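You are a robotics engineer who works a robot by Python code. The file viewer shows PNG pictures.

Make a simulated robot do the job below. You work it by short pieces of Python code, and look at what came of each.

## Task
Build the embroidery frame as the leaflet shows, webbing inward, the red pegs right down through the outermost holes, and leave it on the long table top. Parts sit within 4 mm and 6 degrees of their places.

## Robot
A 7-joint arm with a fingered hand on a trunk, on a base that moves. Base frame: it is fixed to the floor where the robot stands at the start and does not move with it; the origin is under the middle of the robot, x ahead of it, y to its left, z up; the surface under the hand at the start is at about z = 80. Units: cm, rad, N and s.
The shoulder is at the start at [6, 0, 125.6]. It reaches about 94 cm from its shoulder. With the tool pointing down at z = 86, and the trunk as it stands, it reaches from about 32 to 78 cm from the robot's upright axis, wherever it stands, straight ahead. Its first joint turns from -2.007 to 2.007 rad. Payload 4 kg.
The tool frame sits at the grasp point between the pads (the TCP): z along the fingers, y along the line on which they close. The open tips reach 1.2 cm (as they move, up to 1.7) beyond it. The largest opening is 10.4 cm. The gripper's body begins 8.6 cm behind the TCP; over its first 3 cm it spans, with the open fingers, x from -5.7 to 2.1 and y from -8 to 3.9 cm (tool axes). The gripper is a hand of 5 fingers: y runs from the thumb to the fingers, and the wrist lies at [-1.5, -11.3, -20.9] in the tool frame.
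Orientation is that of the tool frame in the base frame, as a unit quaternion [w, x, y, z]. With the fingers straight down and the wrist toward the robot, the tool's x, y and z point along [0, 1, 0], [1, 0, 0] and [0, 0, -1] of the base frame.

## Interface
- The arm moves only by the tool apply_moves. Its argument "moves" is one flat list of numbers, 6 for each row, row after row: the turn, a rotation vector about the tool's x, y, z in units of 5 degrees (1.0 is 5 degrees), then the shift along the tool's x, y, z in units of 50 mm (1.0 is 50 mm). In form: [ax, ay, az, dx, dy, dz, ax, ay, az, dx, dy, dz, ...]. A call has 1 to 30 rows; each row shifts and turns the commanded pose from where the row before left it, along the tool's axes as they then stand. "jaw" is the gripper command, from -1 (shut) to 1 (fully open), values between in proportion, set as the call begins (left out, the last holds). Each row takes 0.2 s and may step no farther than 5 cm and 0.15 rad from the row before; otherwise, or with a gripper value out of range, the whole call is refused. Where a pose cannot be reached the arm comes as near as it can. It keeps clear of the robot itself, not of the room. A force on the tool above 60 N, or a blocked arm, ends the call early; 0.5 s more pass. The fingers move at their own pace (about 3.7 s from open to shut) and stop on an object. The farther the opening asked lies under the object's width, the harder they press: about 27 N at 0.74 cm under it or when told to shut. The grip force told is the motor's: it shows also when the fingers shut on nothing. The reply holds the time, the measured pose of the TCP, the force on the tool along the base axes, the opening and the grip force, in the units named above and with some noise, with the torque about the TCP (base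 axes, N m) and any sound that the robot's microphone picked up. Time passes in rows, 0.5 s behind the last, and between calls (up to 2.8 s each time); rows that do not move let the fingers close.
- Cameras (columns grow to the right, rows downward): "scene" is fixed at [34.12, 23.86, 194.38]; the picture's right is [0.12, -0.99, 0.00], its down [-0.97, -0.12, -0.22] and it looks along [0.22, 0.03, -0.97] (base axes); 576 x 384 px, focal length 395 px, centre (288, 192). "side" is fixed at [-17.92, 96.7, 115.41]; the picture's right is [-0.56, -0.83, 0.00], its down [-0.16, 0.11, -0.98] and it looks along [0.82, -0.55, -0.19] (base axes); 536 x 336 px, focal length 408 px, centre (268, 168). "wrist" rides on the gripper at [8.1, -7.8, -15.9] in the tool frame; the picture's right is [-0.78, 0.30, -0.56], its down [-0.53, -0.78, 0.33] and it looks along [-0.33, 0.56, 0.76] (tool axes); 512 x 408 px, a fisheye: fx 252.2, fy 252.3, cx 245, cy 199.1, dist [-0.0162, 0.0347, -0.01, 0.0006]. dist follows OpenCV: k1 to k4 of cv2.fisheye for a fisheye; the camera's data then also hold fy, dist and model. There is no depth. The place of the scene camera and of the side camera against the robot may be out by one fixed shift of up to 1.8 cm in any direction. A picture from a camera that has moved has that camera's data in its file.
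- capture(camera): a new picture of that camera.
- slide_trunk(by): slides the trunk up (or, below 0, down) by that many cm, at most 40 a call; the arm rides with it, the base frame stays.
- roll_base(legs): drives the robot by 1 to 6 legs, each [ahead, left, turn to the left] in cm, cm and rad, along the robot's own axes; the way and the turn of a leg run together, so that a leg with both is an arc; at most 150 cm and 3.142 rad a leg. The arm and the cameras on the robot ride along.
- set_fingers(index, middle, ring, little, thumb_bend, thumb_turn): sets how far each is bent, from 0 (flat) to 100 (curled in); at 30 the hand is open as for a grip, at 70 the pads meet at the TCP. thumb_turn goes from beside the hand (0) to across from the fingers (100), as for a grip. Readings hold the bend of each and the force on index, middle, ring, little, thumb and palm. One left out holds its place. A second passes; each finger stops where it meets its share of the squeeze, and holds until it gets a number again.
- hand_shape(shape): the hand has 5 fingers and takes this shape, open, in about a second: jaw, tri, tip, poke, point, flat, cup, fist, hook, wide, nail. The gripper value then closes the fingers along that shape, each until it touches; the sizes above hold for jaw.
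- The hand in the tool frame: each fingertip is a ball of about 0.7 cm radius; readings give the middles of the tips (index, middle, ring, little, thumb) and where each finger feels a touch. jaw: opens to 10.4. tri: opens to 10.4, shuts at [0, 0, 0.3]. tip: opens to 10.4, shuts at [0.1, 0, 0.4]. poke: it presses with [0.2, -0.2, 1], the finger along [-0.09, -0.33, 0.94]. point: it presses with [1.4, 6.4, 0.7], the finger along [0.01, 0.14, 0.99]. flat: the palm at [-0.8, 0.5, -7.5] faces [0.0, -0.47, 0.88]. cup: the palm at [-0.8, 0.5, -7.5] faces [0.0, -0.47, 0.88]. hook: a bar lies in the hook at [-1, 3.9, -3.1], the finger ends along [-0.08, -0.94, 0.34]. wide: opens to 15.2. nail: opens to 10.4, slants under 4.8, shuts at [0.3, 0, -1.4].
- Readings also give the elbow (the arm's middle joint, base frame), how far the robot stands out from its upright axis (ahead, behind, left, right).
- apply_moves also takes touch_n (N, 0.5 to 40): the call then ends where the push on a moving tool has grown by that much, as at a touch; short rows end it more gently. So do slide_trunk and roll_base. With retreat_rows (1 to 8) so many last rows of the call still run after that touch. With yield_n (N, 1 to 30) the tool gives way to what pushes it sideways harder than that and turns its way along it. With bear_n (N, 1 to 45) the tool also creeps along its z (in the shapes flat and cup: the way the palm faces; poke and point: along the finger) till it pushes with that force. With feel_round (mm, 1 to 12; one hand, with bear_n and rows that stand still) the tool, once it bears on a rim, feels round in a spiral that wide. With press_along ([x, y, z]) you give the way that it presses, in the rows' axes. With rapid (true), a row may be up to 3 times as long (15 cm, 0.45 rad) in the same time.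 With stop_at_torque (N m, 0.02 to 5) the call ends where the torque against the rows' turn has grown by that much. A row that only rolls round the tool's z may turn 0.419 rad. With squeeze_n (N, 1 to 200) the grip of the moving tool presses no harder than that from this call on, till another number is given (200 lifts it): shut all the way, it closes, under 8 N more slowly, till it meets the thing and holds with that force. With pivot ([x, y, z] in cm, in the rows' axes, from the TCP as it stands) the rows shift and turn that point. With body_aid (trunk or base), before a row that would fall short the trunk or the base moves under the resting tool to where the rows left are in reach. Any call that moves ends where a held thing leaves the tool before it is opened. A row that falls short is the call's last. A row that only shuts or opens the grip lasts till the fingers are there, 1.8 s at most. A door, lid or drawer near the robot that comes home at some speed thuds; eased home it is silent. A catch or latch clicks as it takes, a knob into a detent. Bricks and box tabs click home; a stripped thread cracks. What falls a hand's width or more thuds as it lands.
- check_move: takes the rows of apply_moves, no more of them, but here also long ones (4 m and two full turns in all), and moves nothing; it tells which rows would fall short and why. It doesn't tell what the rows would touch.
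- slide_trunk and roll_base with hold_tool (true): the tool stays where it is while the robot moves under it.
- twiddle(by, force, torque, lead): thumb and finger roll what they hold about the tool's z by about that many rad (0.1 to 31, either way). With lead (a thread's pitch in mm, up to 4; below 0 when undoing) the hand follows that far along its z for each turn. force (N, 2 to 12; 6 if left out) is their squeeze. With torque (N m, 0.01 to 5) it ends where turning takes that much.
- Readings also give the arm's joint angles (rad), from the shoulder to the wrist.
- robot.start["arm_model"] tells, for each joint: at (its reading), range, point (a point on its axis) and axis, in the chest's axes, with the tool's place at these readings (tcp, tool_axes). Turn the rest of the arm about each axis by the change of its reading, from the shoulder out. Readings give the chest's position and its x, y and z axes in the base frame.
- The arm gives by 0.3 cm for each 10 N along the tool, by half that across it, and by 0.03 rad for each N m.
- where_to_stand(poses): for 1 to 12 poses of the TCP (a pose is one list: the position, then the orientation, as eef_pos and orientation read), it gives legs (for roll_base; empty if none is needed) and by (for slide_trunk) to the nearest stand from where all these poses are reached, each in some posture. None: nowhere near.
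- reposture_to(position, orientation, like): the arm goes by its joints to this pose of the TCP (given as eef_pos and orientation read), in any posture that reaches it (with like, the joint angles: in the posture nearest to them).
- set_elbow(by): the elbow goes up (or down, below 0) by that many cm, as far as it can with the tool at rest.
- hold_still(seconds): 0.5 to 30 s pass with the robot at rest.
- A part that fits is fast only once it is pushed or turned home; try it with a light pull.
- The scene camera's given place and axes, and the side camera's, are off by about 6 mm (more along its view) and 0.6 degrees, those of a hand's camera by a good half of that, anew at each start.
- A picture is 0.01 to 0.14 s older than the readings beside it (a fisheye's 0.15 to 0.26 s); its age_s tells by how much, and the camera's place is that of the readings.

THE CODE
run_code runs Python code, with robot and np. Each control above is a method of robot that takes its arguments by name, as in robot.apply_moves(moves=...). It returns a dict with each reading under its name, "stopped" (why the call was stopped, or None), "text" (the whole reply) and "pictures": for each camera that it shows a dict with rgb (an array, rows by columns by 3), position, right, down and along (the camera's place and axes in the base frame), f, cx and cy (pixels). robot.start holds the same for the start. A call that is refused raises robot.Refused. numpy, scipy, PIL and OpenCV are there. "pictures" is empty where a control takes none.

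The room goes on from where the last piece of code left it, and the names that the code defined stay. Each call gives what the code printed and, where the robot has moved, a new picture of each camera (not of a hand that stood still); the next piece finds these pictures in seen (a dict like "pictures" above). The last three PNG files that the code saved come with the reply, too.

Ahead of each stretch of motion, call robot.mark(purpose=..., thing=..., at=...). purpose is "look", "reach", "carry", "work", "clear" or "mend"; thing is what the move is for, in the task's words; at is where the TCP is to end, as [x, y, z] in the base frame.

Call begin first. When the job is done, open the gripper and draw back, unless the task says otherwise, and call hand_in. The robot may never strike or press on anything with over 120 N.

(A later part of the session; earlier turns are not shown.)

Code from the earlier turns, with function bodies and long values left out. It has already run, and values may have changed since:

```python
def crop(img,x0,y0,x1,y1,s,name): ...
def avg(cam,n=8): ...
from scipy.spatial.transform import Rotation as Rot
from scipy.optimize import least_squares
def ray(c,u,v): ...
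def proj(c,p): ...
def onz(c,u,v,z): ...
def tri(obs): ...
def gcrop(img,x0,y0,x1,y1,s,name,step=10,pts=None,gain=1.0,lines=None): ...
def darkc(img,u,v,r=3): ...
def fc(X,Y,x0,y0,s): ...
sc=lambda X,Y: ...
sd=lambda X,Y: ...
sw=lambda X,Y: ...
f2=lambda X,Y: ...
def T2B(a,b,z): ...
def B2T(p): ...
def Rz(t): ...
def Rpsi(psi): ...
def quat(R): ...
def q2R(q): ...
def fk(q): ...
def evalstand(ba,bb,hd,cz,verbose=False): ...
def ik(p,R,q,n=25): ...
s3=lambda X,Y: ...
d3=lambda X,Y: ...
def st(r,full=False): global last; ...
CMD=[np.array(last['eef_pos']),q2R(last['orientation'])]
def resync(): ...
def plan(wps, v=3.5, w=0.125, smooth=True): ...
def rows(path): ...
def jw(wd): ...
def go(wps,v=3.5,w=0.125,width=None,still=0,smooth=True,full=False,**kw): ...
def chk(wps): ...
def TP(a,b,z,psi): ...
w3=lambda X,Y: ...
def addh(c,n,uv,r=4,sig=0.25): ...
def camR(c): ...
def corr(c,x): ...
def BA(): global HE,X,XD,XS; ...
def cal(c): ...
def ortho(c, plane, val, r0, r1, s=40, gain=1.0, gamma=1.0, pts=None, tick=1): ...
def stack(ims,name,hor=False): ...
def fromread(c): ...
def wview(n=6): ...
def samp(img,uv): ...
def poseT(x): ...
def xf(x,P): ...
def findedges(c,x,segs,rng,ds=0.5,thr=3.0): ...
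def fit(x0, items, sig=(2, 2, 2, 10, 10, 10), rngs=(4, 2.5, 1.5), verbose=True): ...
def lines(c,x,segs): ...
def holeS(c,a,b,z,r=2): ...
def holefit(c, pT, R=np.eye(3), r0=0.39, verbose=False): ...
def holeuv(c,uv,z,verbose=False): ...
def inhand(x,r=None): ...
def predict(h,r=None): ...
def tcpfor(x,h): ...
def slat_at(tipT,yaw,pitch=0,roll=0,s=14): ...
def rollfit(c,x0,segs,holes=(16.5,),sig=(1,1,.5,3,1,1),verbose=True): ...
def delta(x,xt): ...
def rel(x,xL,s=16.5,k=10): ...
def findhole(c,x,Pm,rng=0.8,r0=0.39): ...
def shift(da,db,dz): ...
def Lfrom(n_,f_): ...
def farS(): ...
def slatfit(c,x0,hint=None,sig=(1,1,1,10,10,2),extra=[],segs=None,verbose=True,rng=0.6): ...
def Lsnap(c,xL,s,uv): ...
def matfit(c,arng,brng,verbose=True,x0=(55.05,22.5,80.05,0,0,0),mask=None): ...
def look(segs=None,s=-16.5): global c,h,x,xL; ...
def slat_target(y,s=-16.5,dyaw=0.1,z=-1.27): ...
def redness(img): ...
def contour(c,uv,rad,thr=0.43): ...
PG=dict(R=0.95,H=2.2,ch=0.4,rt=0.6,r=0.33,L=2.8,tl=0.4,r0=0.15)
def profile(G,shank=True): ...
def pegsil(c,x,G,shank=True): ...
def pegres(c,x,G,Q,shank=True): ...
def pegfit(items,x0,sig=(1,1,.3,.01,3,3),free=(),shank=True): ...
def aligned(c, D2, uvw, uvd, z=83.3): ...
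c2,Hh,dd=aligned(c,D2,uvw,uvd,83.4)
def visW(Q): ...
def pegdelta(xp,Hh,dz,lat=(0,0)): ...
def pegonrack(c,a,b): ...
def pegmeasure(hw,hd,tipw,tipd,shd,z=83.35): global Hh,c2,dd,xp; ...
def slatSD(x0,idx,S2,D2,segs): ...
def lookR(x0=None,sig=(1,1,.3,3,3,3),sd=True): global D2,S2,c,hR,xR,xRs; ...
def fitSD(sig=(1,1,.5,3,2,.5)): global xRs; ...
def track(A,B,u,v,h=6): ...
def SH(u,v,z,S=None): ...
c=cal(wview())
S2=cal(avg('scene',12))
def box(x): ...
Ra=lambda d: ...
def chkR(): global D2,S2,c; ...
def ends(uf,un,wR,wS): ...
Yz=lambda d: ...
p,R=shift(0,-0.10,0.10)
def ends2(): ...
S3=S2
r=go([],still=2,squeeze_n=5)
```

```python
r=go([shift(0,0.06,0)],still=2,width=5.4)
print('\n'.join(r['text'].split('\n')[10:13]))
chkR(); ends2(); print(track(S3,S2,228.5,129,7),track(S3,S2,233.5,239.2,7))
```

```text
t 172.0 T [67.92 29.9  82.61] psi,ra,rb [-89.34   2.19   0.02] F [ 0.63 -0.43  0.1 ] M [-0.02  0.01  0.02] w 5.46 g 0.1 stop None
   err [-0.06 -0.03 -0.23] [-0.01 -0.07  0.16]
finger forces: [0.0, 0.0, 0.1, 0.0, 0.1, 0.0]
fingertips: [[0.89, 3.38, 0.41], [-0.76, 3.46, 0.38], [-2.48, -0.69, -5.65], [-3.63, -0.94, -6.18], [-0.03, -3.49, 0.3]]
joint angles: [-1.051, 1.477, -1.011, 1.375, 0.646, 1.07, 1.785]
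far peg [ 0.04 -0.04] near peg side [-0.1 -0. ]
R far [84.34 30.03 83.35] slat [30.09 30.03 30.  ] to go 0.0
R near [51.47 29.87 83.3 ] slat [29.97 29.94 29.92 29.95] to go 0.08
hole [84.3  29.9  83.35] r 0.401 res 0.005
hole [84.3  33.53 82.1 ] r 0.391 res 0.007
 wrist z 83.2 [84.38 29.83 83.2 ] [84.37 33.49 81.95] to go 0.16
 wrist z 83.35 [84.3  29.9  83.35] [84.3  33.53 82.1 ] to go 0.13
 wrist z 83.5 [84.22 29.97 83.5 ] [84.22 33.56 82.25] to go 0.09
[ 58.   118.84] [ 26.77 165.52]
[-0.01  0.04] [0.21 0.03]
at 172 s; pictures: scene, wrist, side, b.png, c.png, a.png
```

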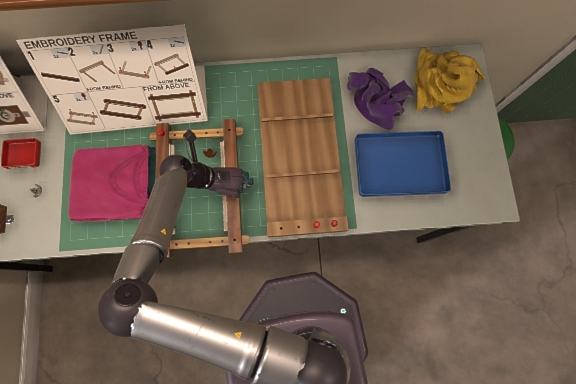

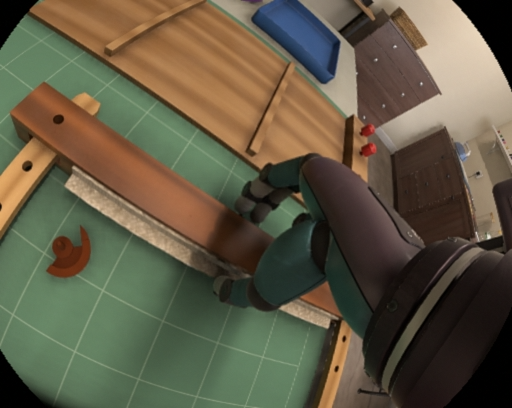

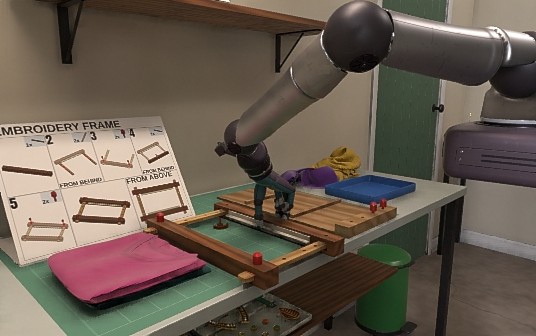

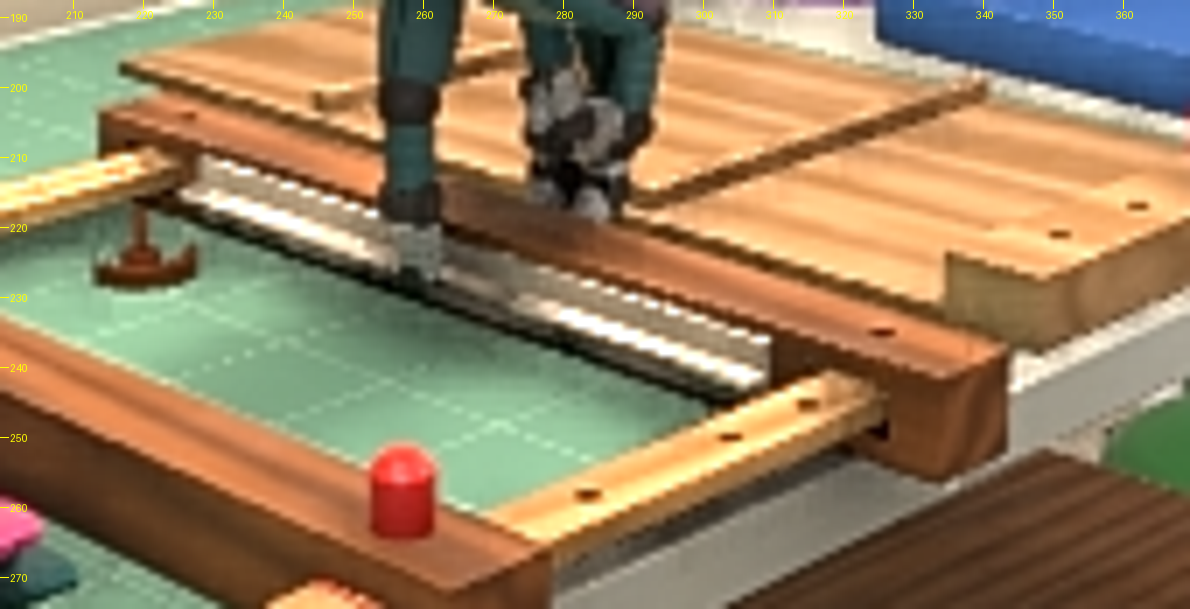

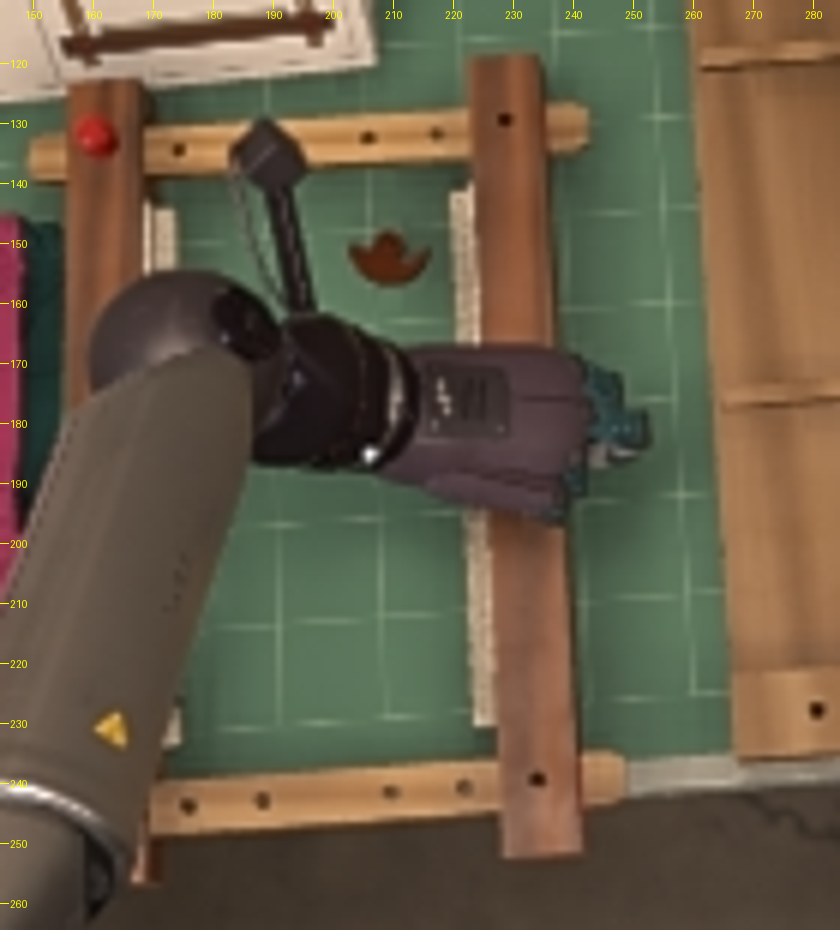

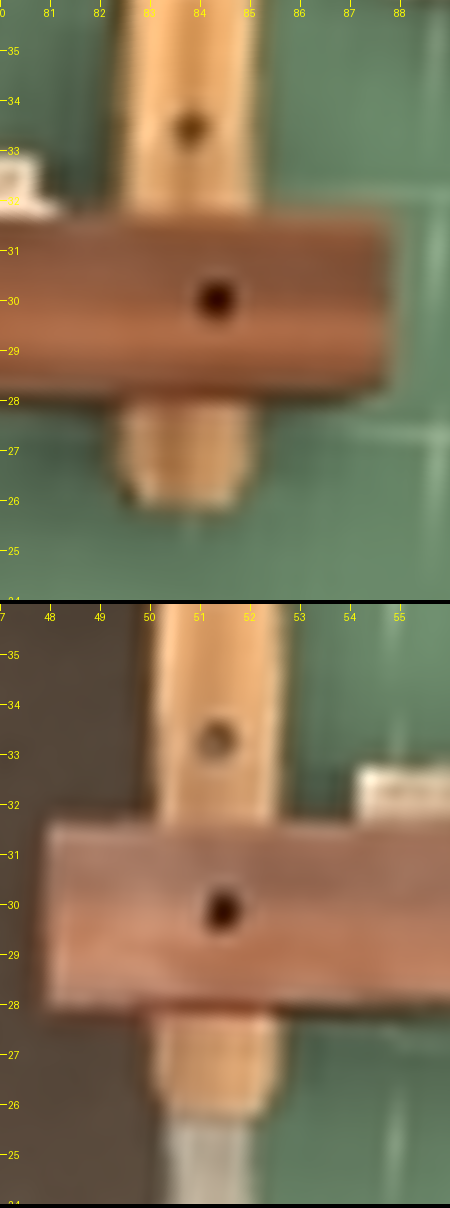

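```python
import linecache
ks=[k for k in linecache.cache if not k.startswith('/')]
print(len(ks),ks[:3],ks[-3:])
on=False;n=0
for k in ks:
    src=''.join(linecache.cache[k][2]) if len(linecache.cache[k])>2 else ''
    if 'def pegonrack' in src: on=True
    if on and n<9: print('-----',k); print(src[:1800]); n+=1
Z=[shift(0,0,4.0),TP(64,22,90,-65),TP(55,9,90.5,-8),TP(53.8,6.6,87.2,0)]
chk(Z)
```

```text
84 ['code0', 'code1', 'code2'] ['code81', 'code82', 'code83']
----- code56

robot.mark(purpose='reach',thing='second red peg',at=list(T2B(53.8,11.6,84.85)))
go([shift(0,-1,2),TP(54,15,89.5,0),TP(53.9,11.6,87.2,0)],v=3.5,still=1)
c=cal(wview()); D2=cal(avg('side',8))
PG.update(H=2.05,R=0.87)
----- code57

off=B2T(CMD[0]-np.array(last['eef_pos']))
go([(T2B(*(xp[:3]+[0.0,0,1.52]+0.8*off)),CMD[1])],v=0.7)
go([],still=5,jaw=-1,squeeze_n=12); print(last['touch'],last['fingertips'],last['finger forces'])
assert last['finger forces'][4]>5 and last['width']>0.5
robot.mark(purpose='carry',thing='second red peg',at=list(T2B(84.5,47.6,88.6)))
go([shift(0.03,0.03,4.2)],v=0.8); print(last['touch'],last['finger forces'])
assert last['finger forces'][4]>5 and last['width']>0.5
go([TP(58,17,90.3,0),TP(82,45,90,0),TP(84.45,47.6,88.6,0)],v=3,still=2)
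c=cal(wview()); D2=cal(avg('side',8)); xp0=np.r_[B2T(last['eef_pos'])+[0.05,0.05,-1.4],0,0,0]
gcrop(c['rgb'],170,200,280,300,9,'a.png',lines=[l for _,l in pegsil(c,xp0,PG)])
gcrop(D2['rgb'],145,180,195,230,20,'b.png',lines=[l for _,l in pegsil(D2,xp0,PG)])

----- code58

PG.update(L=3.2,tl=0.6,r=0.29,R=0.8,H=2.0,r0=0.1,rt=0.52)
----- code59

robot.mark(purpose='work',thing='second red peg',at=list(T2B(84.5,47.6,84.6)))
pa_=pegdelta(xp,Hh,0.4,(0,0.0)); print(B2T(pa_[0]-CMD[0]))
go([pa_,(pa_[0]+[0,0,-1.2],pa_[1])],v=0.22,w=0.015,still=1,touch_n=6); print(last['touch'],last['finger forces'])
c=cal(wview()); D2=cal(avg('side',8))
gcrop(c['rgb'],170,200,280,300,9,'a.png'); gcrop(D2['rgb'],145,185,195,235,20,'b.png')

----- code60

print(B2T(onz(c,215.3,258.3,83.25))-B2T(onz(c,214.6,253.6,83.25)))
go([shift(-0.1,-0.07,0.08),shift(-0.3,-0.2,0.03),shift(-0.3,-0.2,-0.7)],v=0.14,still=1,touch_n=6); print(last['touch'],last['finger forces'])
c=cal(wview()); D2=cal(avg('side',8))
gcrop(c['rgb'],170,200,280,300,9,'a.png'); gcrop(D2['rgb'],145,185,195,235,20,'b.png',lines=[proj(D2,np.array([T2B(*Hh),T2B(*Hh)+[0,0,5]]))])

----- code61

robot.mark(purpose='mend',thing='second red peg',at=list(T2B(84.3,47.6,87.9)))
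go([shift(0,0,0.3),shift(-0.15,-0.03,0.35)],v=0.2,still=1); print(last['touch'],last['finger forces'])
c=cal(wview()); D2=cal(avg('side',8))
gcrop(c['rgb'],195,215,265,275,14,'a.png'); gcrop(D2['rgb'],150,190,190,225,25,'b.png',lines=[proj(D2,np.array([T2B(*Hh),T2B(*Hh)+[0,0,5]]))])

----- code62

robot.mark(purpose='work',thing='second red peg',at=list(T2B(84.3,47.6,84.5)))
go([shift(0,0,-0.6),shift(0.04,0.02,-1.2),shift(0.04,0.02,-3.75)],v=0.2,still=1,touch_n=9); print(last['touch'],last['finger forces'])
c=cal(wview()); D2=cal(avg('side',8)); xs=np.r_[Hh,0,0,0]
gcrop(c['rgb'],170,200,280,300,9,'a.png'); gcrop(D2['rgb'],150,195,190,230,25,'b.png',lines=[l for _,l in pegsil(D2,xs,dict(PG,R=.87),False)])

----- code63

robot.mark(purpose='work',thing='frame, by the second red peg',at=list(T2B(84.25,49.3,84.5)))
go([shift(0,0.1,0.03),shift(-0.05,1.7,0.03)],v=0.3)
go([shift(0,-0.03,-0.55)],v=0.12,touch_n=9); print(last['touch'],last['finger forces'])
robot.mark(purpose='clear',thing='second red peg',at=list(T2B(84.2,49.3,88)))
go([shift(0,0,0.15)],still=3,width=3.1)
c=cal(wview()); D2=cal(avg('side',8))
gcrop(c['rgb'],150,170,300,320,7,'a.png'); gcrop(D2['rgb'],142,195,182,235,25,'b.png')
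S2=cal(avg('scene',6)); ortho(S2,'z',82,(42,104),(-3,60),18,tick=2).save('c.png')

----- code64

go([shift(-0.1,0,3.6)],v=1.0)
c=cal(wview()); WF=c; gcrop(c['rgb'],150,170,300,320,7,'a.png')
robot.mark(purpose='reach',thing='second roller',at=list(T2B(79.1,7.0,84.65)))
go([TP(82,44,91,-8),TP(79.2,10,90.5,-82),TP(79.2,7.05,87,-89.9)],width=4.9,still=1)
c=cal(wview()); D2=cal(avg('side',10)); S2=cal(avg('scene',8))
xR=np.array([79.09,7.0,85.25,0.1,0,0]); uv,q=findhole(c,xR,(16.5,0,0)); xR[:2]+=(B2T(onz(c,*uv,85.25))-B2T(xf(xR,(16.5,0,0))))[:2]
RN=[((5,-RW,0),(RL,-RW,0)),((13.5,RW,0),(RL,RW,0)),RTOP[2]]
xR=rollfit(c,xR,RN,sig=(1,1,.3,3,.3,.3))
gcrop(c['rgb'],0,0,512,408,2.6,'c.png',20,lines=lines(c,xR,RTOP))
gcrop(D2['rgb'],130,190,380,300,6,'b.png')

every row is in reach
fingertips at the last pose, as now bent (base frame): [[54.4, 18.8, 86.8], [54.9, 17.1, 86.8], [51.2, 14.6, 92.8], [51.1, 13.5, 93.3], [47.9, 16.5, 86.8]]
at 172 s; pictures: scene, wrist, side
```

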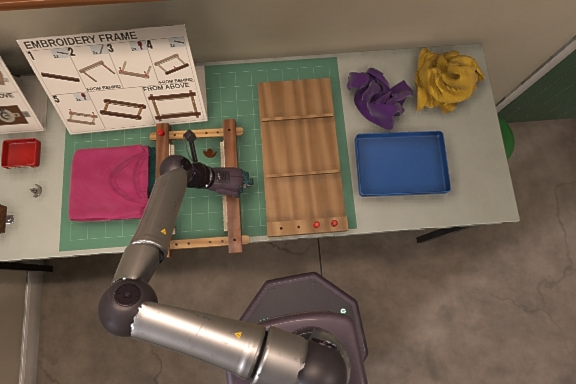

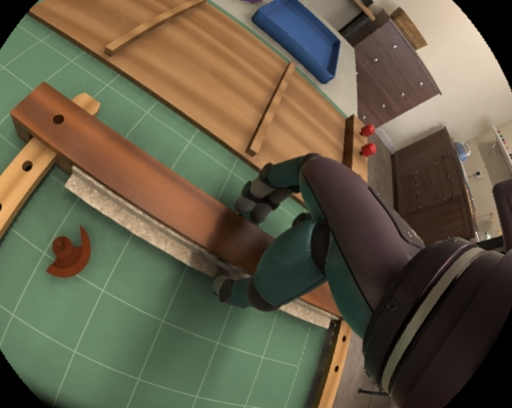

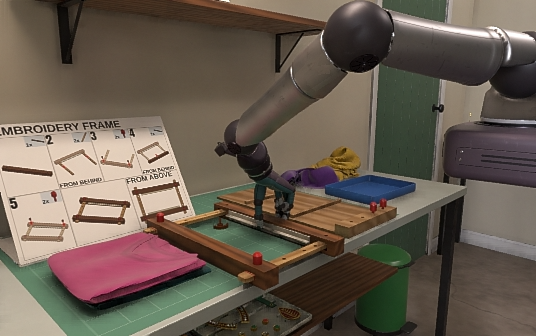

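```python
go([shift(0,0.05,3.6)],v=1.0)
robot.mark(purpose='reach',thing='third red peg',at=list(T2B(53.8,6.6,84.9)))
go([TP(65,23,90,-68),TP(55,9,90.3,-8),TP(53.85,6.6,87.2,0)],v=3.0,width=3.2,still=2,squeeze_n=12)
c=cal(wview()); D2=cal(avg('side',10)); S2=cal(avg('scene',16))
PGh=dict(PG); PG.update(H=2.05,R=0.87)
xp=pegonrack(c,53.82,6.65); print(xp)
gcrop(D2['rgb'],335,175,400,230,15,'b.png')
ortho(S2,'z',82.7,(44,92),(22,58),24,tick=2).save('c.png')
```

```text
t 173.5 T [67.83 30.07 86.5 ] psi,ra,rb [-89.34   2.19   0.02] F [ 0.16 -0.24  0.6 ] M [-0.03 -0.   -0.01] w 5.46 g 0.1 stop None
   err [-0.15  0.09  0.06] [-0.01 -0.07  0.16]
t 176.8 T [53.84  6.73 87.05] psi,ra,rb [-0.2   0.23 -0.11] F [ 0.45 -0.29 -0.2 ] M [ 0.    0.   -0.01] w 3.38 g 0.1 stop None
   err [-0.01  0.13 -0.15] [ 0.23 -0.1  -0.2 ]
mat [55.32 22.52 79.61  0.3  -0.18  0.07] sd [0.03 0.02 0.06 0.07 0.11 0.1 ] n 158
peg [53.77  6.55 83.13 -0.   -0.02  0.13] sd [0.02 0.02 0.03 0.01 0.48 0.68] {'R': np.float64(0.87)} med 0.14 tip [53.77  6.56 79.93]
[53.77  6.55 83.13 -0.   -0.02  0.13]
at 177 s; pictures: scene, wrist, side, a.png, b.png, c.png
```

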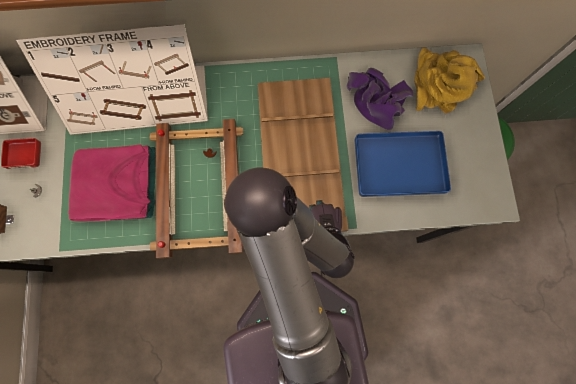

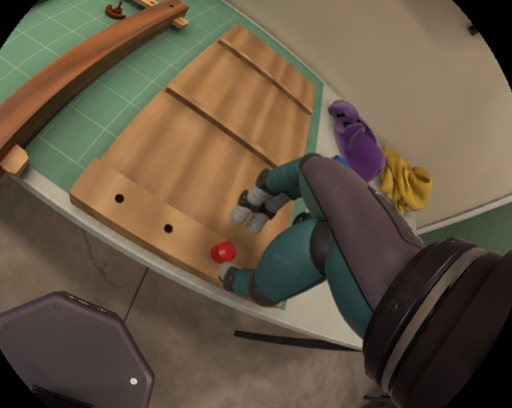

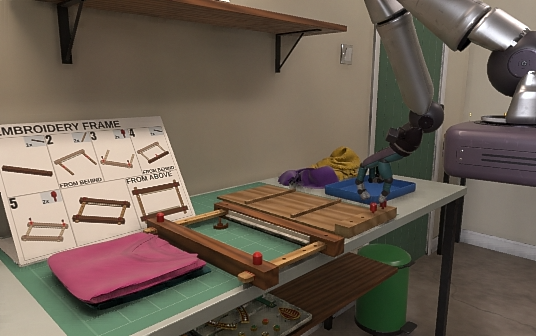

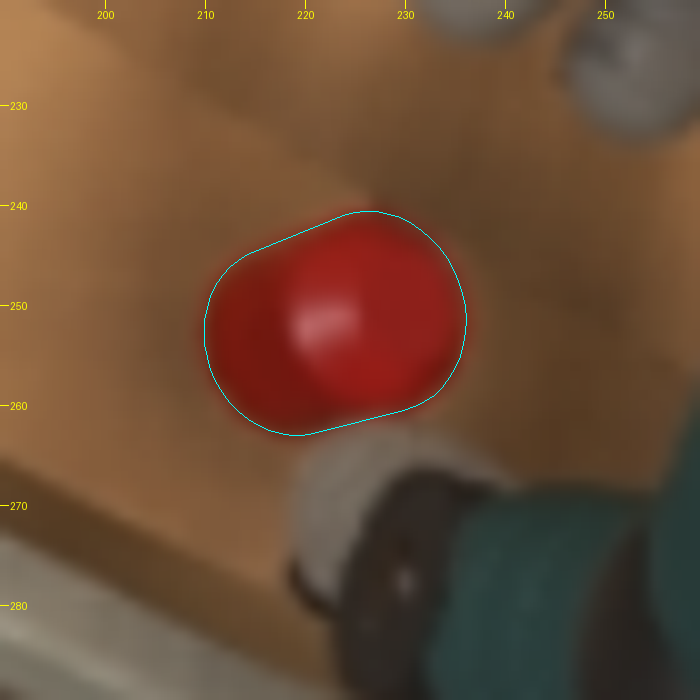

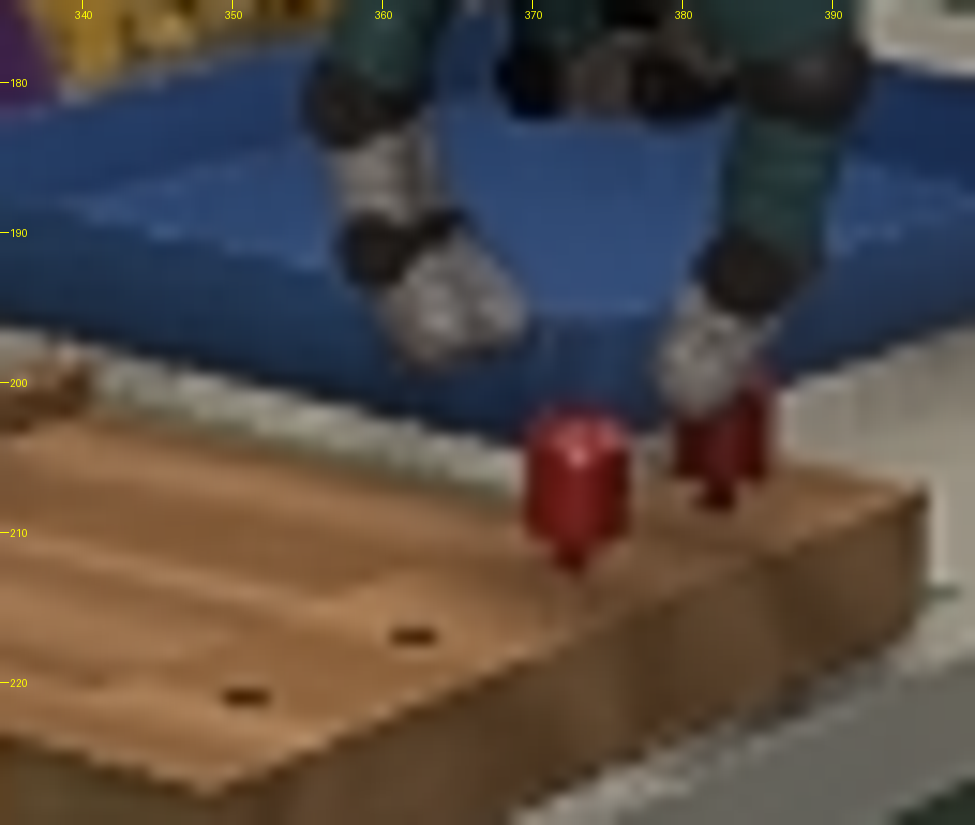

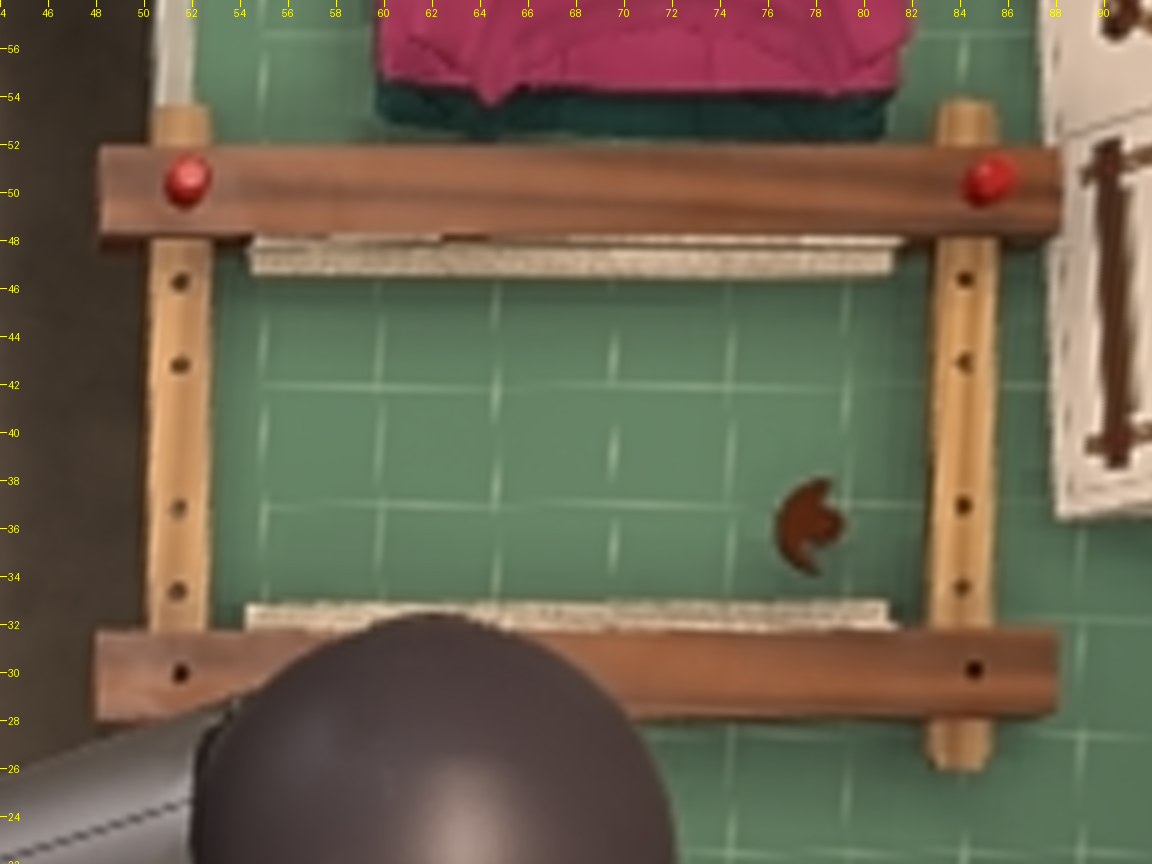

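```python
off=B2T(CMD[0]-np.array(last['eef_pos']))
go([(T2B(*(xp[:3]+[0.0,0,1.6]+0.6*off)),CMD[1])],v=0.7)
e=B2T(last['eef_pos'])-xp[:3]; print('tcp-peg',e)
assert abs(e[0])<0.2 and abs(e[1])<0.22 and 1.3<e[2]<1.8
go([],still=5,jaw=-1,squeeze_n=12); print(last['touch'],last['fingertips'],last['finger forces'])
assert last['finger forces'][4]>5 and last['width']>0.5
robot.mark(purpose='carry',thing='third red peg',at=list(T2B(84.2,29.85,88.5)))
go([shift(0.03,0.03,4.2)],v=0.8); print(last['touch'],last['finger forces'])
assert last['finger forces'][4]>5 and last['width']>0.5
go([TP(58,10,90.3,0),TP(81.5,27.8,90,0),TP(84.2,29.85,88.5,0)],v=3,still=2)
PG.update(PGh)
c=cal(wview()); D2=cal(avg('side',10)); xp0=np.r_[B2T(last['eef_pos'])+[0.05,0.05,-1.4],0,0,0]
gcrop(c['rgb'],195,215,265,275,14,'a.png',step=5)
u,v=np.round(proj(D2,T2B(84.33,29.98,83.35))).astype(int); print(u,v)
gcrop(D2['rgb'],u-20,v-32,u+20,v+8,24,'b.png',step=5,gain=1.4)
```

```text
t 178.2 T [53.71  6.68 84.82] psi,ra,rb [-0.37  0.16 -0.02] F [ 0.55  0.2  -0.8 ] M [ 0.    0.01 -0.01] w 3.38 g 0.2 stop None
   err [-0.06  0.2  -0.  ] [ 0.16 -0.02 -0.37]
tcp-peg [-0.06  0.12  1.69]
t 180.8 T [53.73  6.69 84.81] psi,ra,rb [-0.37  0.07 -0.09] F [ 0.72 -1.47  0.2 ] M [-0.07 -0.01  0.  ] w 0.93 g 13.0 stop None
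   err [-0.04  0.22 -0.01] [ 0.07 -0.09 -0.37]
[[0.72, 0.77, 0.42], [-0.57, 0.48, 0.73], None, None, [0.12, -0.9, 0.29]] [[0.94, 1.17, 0.31], [-0.82, 0.79, 0.41], [-2.5, -0.63, -6.41], [-3.56, -0.72, -7.0], [-0.02, -1.38, 0.27]] [7.4, 8.1, 0.0, 0.0, 10.0, 0.0]
t 182.7 T [53.69  6.59 88.92] psi,ra,rb [-0.37  0.16 -0.02] F [-0.61  0.02  0.3 ] M [-0.01 -0.03  0.  ] w 0.97 g 12.1 stop None
   err [-0.11  0.08 -0.1 ] [ 0.16 -0.02 -0.37]
[[0.64, 0.78, 0.3], [-0.48, 0.55, 0.6], None, None, [0.1, -0.89, 0.36]] [7.5, 7.2, 0.0, 0.0, 9.5, 0.0]
t 186.0 T [84.05 29.9  88.55] psi,ra,rb [-0.37  0.09  0.07] F [0.65 0.18 0.3 ] M [ 0.03 -0.02  0.02] w 0.98 g 12.2 stop None
   err [-0.15  0.05  0.05] [ 0.09  0.07 -0.37]
227 204
at 186 s; pictures: scene, wrist, side, a.png, b.png
```

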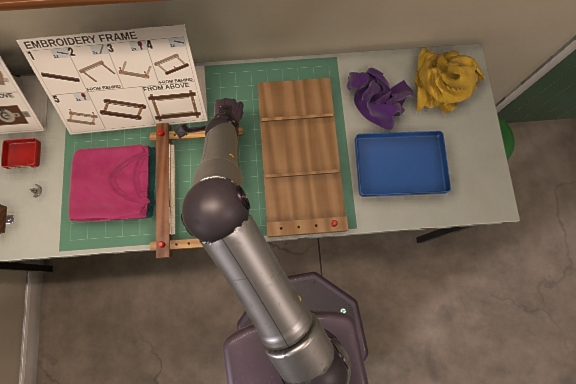

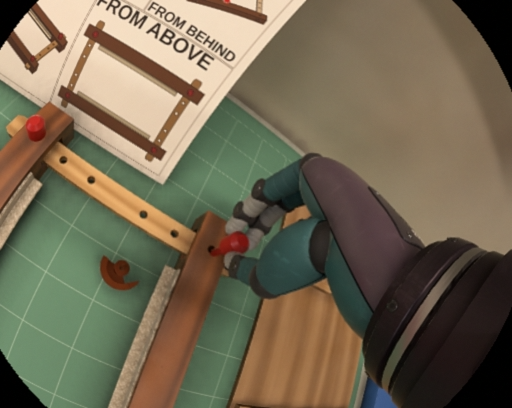

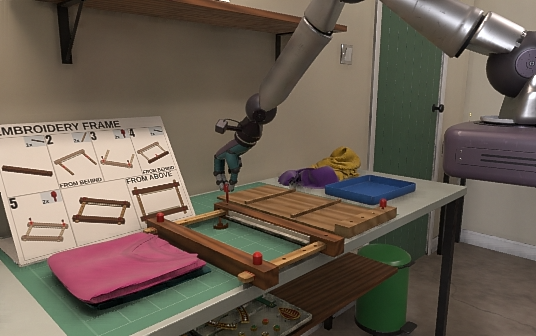

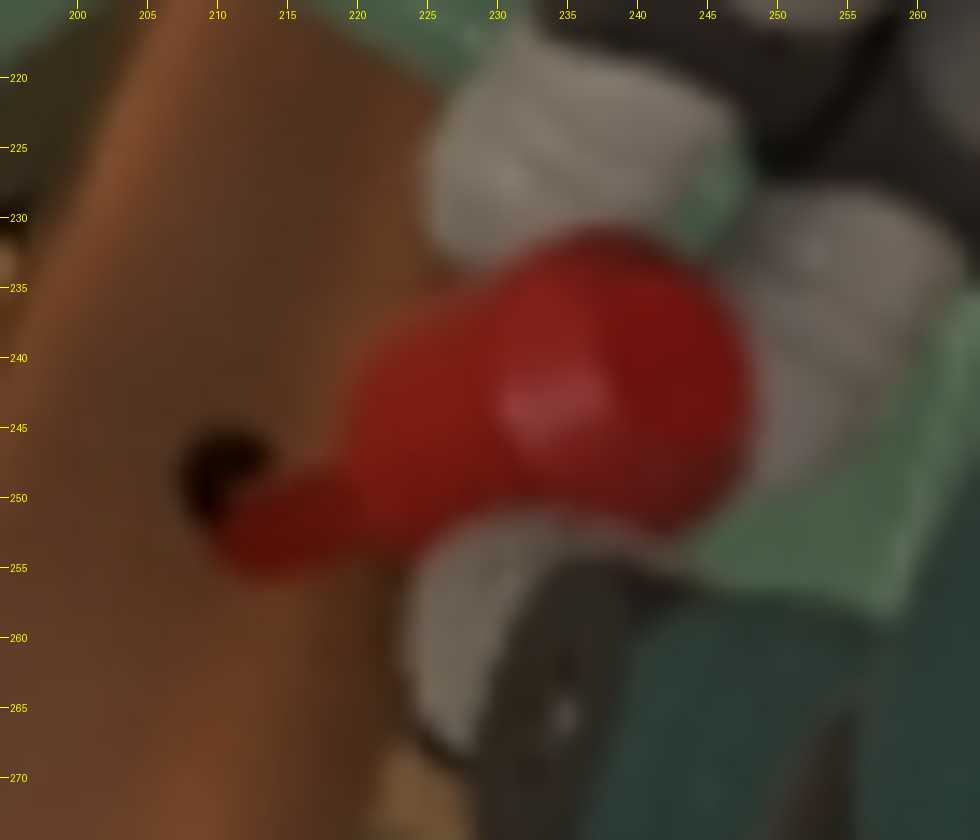

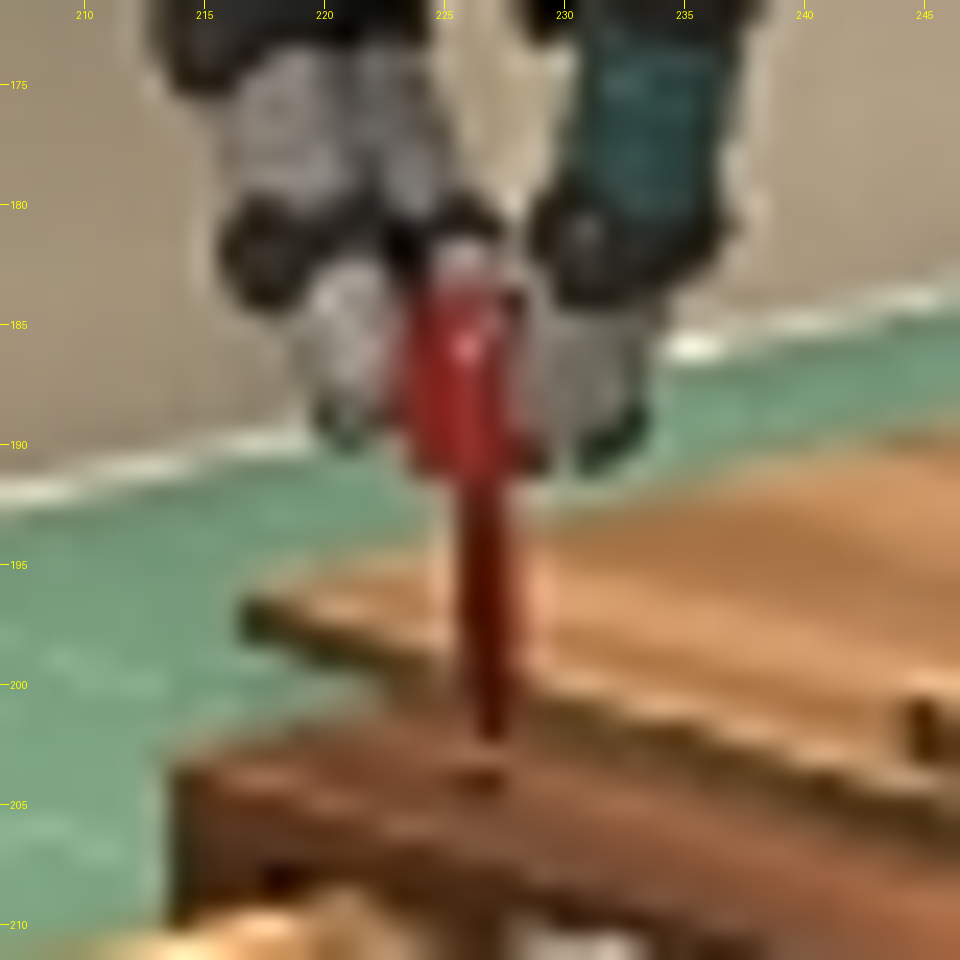

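```python
print(PG)
c=cal(avg('wrist',10)); D2=cal(avg('side',24))
def pegm(uvw,uvd,tipw,tipd,shd,z=83.35):
    global c2,Hh,dd,xp
    uvw=np.array(uvw,float); uvd=np.array(uvd,float)
    c2,Hh,dd=aligned(c,D2,uvw,uvd,z); print('hole',Hh,'shift',dd)
    Qw=contour(c,(235,243),28,0.40); Qw=Qw[~((Qw[:,1]>246.5)&(Qw[:,0]>223)&(Qw[:,0]<243))&(np.linalg.norm(Qw-uvw,axis=1)>5)]
    x0=np.r_[B2T(last['eef_pos'])+dd+[0.1,0.05,-1.35],0,0,0]
    def res(y): return np.r_[(y-x0)/[1,1,.3,.01,5,5],pegres(c2,y,PG,Qw)/1.2,(proj(c2,xf(y,(0,0,-PG['L'])))-tipw)/0.5,(proj(D2,xf(y,(0,0,-PG['L'])))-tipd)/[0.25,0.6],(proj(D2,xf(y,(0,0,-0.25)))-shd)/[0.25,0.6]]
    s=least_squares(res,x0,loss='soft_l1',f_scale=0.7); xp=s.x
    print('peg',xp,'tip-hole',B2T(xf(xp,(0,0,-PG['L'])))-Hh,'by tips only',B2T(tri([(c2,tipw),(D2,tipd)])[0])-Hh,'in hand',xp[:3]-B2T(last['eef_pos'])-dd)
    ax=np.array([T2B(*Hh),T2B(*Hh)+[0,0,5]])
    gcrop(c['rgb'],200,226,255,264,20,'a.png',gain=1.8,step=5,lines=[l for _,l in pegsil(c2,xp,PG)]+[proj(c2,ax)]); u,v=np.round(uvd).astype(int)
    gcrop(D2['rgb'],u-20,v-38,u+20,v+8,18,'b.png',lines=[l for _,l in pegsil(D2,xp,PG)]+[proj(D2,ax)])
    gcrop(c['rgb'],202,238,226,262,36,'c.png',gain=2.5,step=2)
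print(darkc(D2['rgb'],226.5,204,1))
pegm((210.7,248.5),(226.4,204.0),(211.2,253.4),(227.0,202.4),(226.4,192.3))
```

```text
{'R': 0.8, 'H': 2.0, 'ch': 0.45, 'rt': 0.52, 'r': 0.29, 'L': 3.2, 'tl': 0.6, 'r0': 0.1}
[226.79 204.  ]
hole [84.75 29.76 83.35] shift [ 0.21 -0.36  0.21]
peg [84.13 29.85 87.26  0.    2.15 -1.  ] tip-hole [-0.74  0.04  0.71] by tips only [-0.56  0.09  0.59] in hand [-0.13  0.31 -1.5 ]
at 186 s; pictures: a.png, b.png, c.png
```

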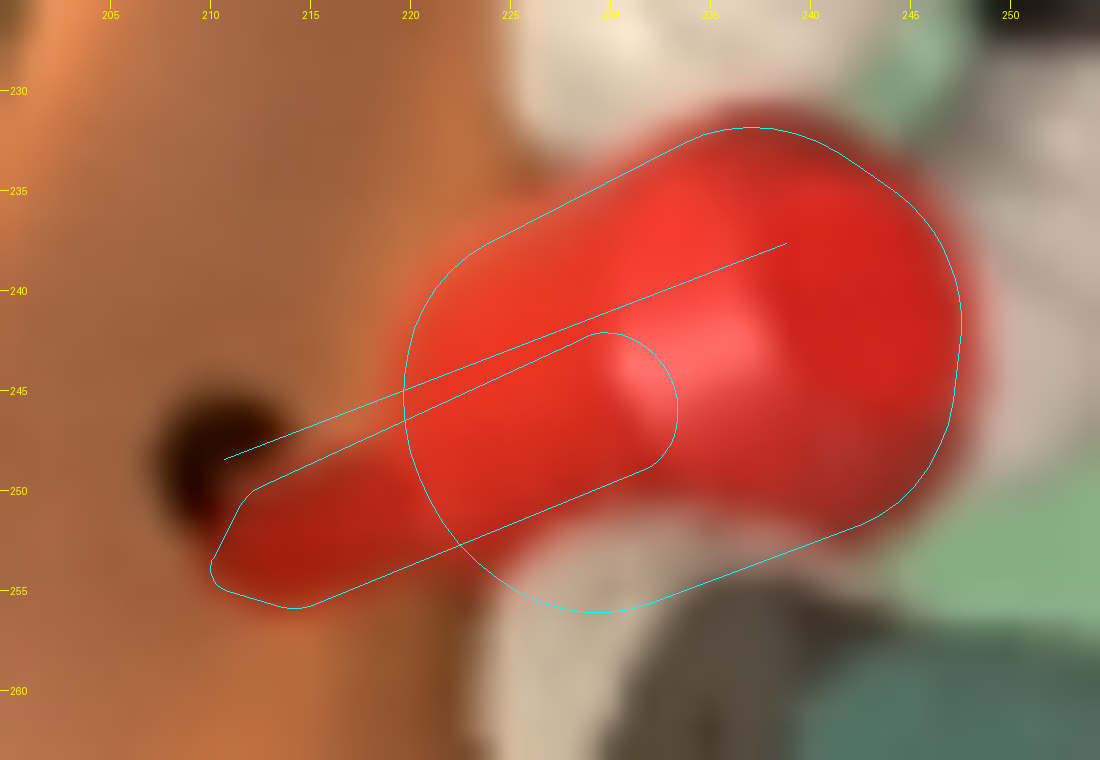

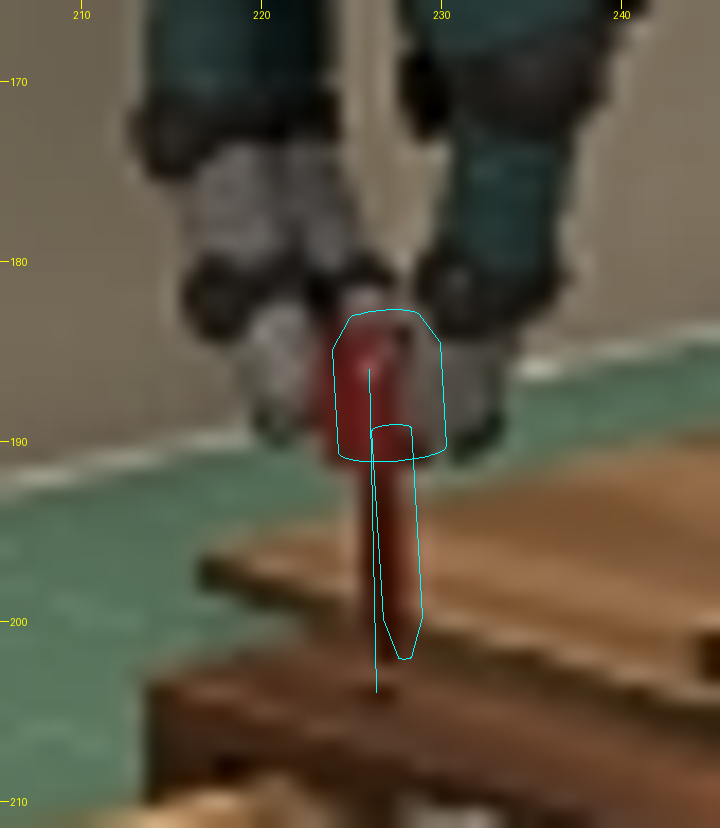

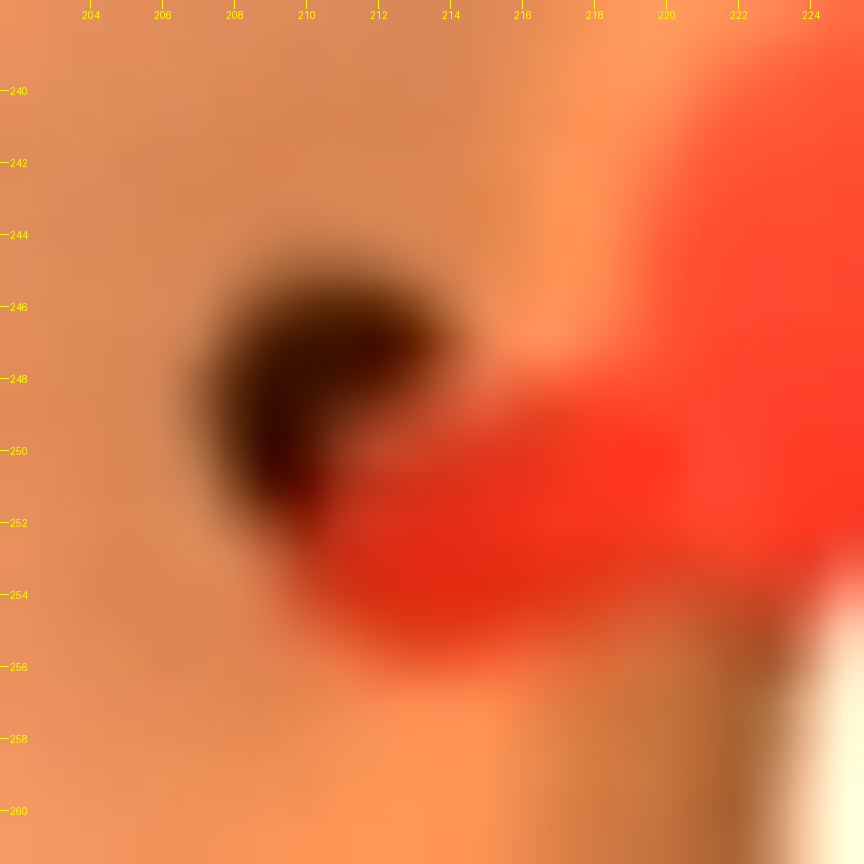

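```python
robot.mark(purpose='work',thing='third red peg',at=list(T2B(84.6,29.9,84.7)))
Rb=lambda d: Rot.from_rotvec(np.radians(d)*T2B(0,1,0)).as_matrix()
def tipmove(da,db,dz,dR=np.eye(3),Lp=4.8):
    v=np.array([0,0,-Lp]); return (CMD[0]+T2B(da,db,dz)+v-dR@v, dR@CMD[1])
go([tipmove(0.52,-0.01,-0.2,Rb(-1.6)@Ra(0.5))],v=0.2,w=0.012,still=2,touch_n=5)
def lookpeg(h):
    global c,D2
    c=cal(avg('wrist',8)); D2=cal(avg('side',16))
    gcrop(c['rgb'],200,236,232,266,30,'a.png',gain=2.2,step=2)
    u,v=np.round(proj(D2,T2B(*h))).astype(int)
    gcrop(D2['rgb'],u-20,v-30,u+20,v+10,22,'b.png',step=5,gain=1.4)
lookpeg((84.33,29.98,83.35))
```

```text
t 187.4 T [84.47 29.96 88.4 ] psi,ra,rb [ 0.04  0.27 -1.41] F [ 0.37  0.84 -0.3 ] M [-0.01  0.02  0.01] w 0.99 g 8.8 stop None
   err [-0.12  0.16  0.1 ] [-0.23  0.19  0.04]
at 187 s; pictures: scene, wrist, side, a.png, b.png
```

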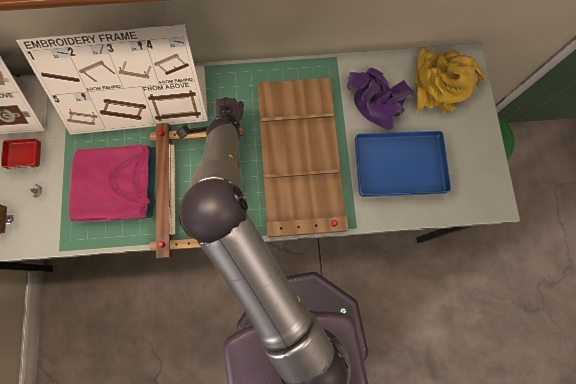

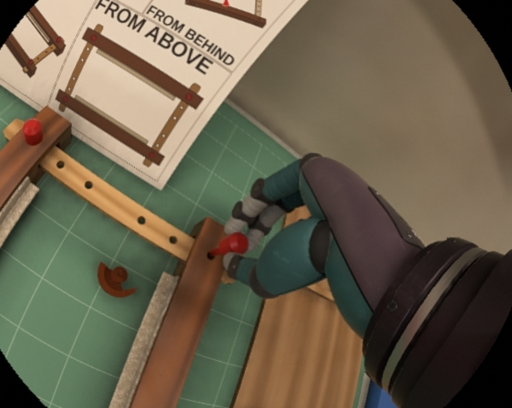

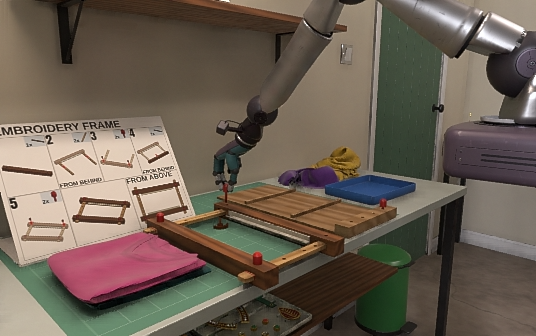

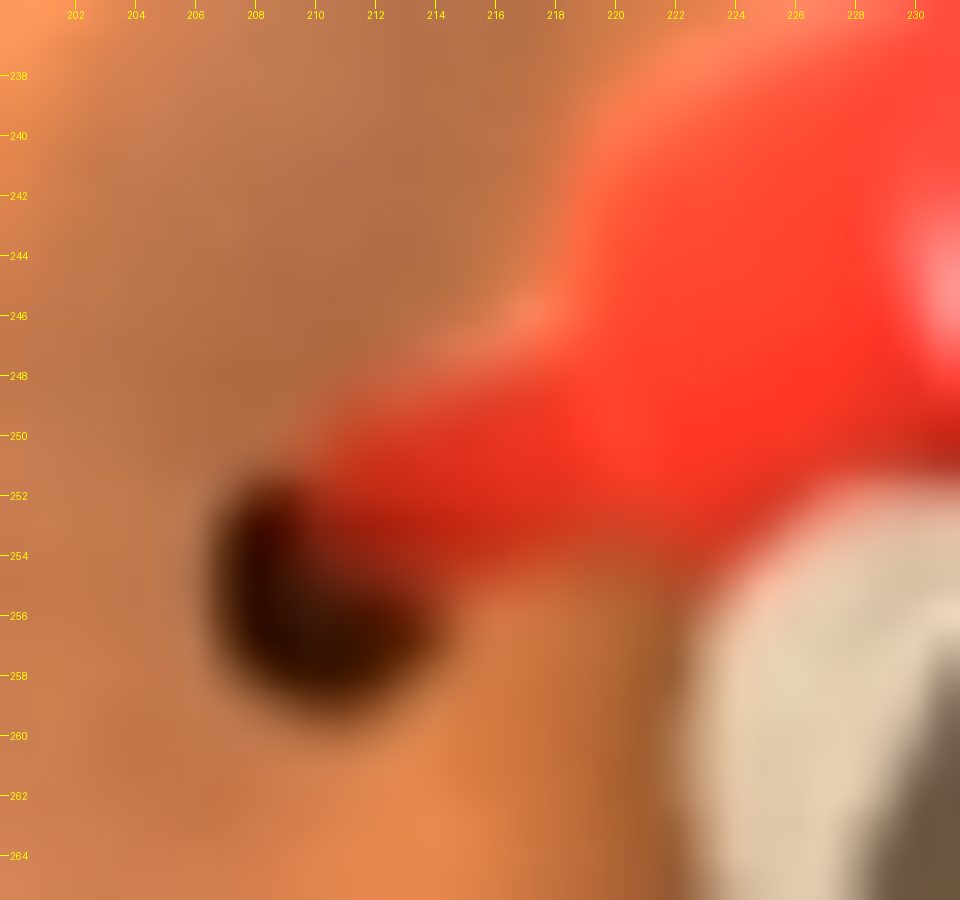

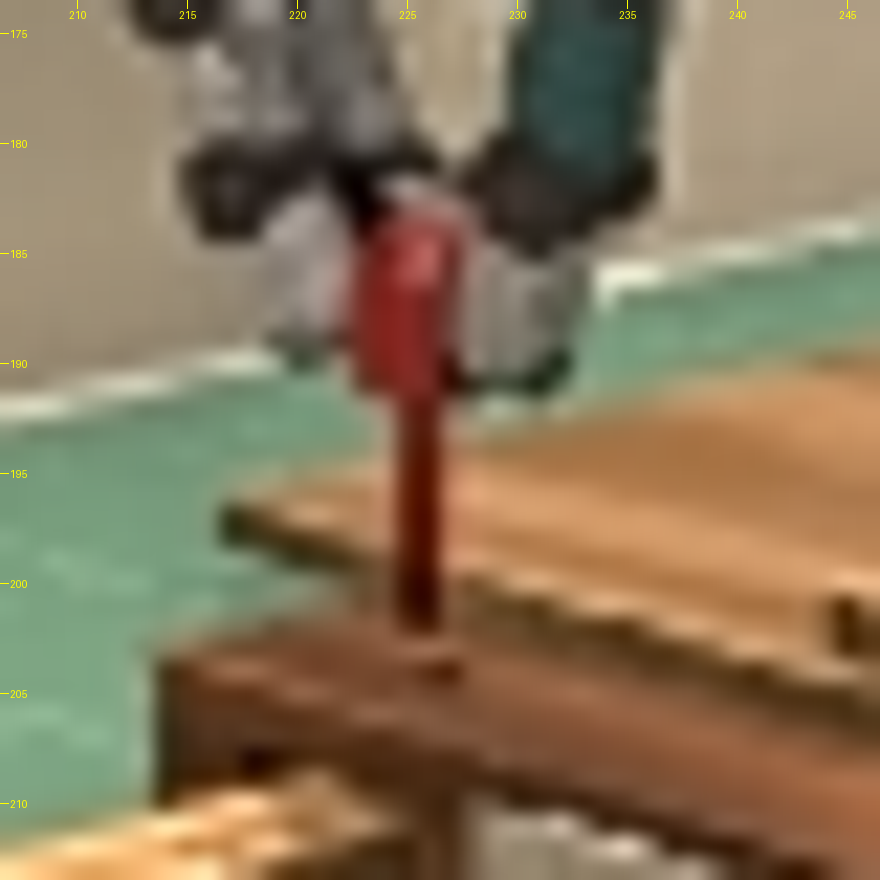

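```python
S4=cal(avg('scene',12)); D4=D2
go([shift(-0.07,-0.15,-0.08),shift(-0.07,-0.15,-1.0),shift(-0.05,-0.12,-3.7)],v=0.2,still=2,touch_n=8); print(last['touch'],last['finger forces'],last.get('mean force'))
lookpeg((84.33,29.98,83.35)); gcrop(c['rgb'],170,200,280,300,9,'a.png',gain=1.3)
```

```text
t 192.2 T [84.31 29.71 84.62] psi,ra,rb [ 0.04  0.27 -1.41] F [-0.28 -0.86 -0.2 ] M [-0.01  0.01 -0.01] w 1.11 g 8.3 stop None
   err [-0.23  0.03  0.02] [-0.23  0.19  0.04]
[[0.67, 0.73, 0.36], [-0.35, 0.54, 0.28], None, None, [0.1, -0.98, 0.17]] [6.8, 2.9, 0.0, 0.0, 6.9, 0.1] [-0.14, 0.07, 0.3]
at 192 s; pictures: scene, wrist, side, b.png, a.png
```

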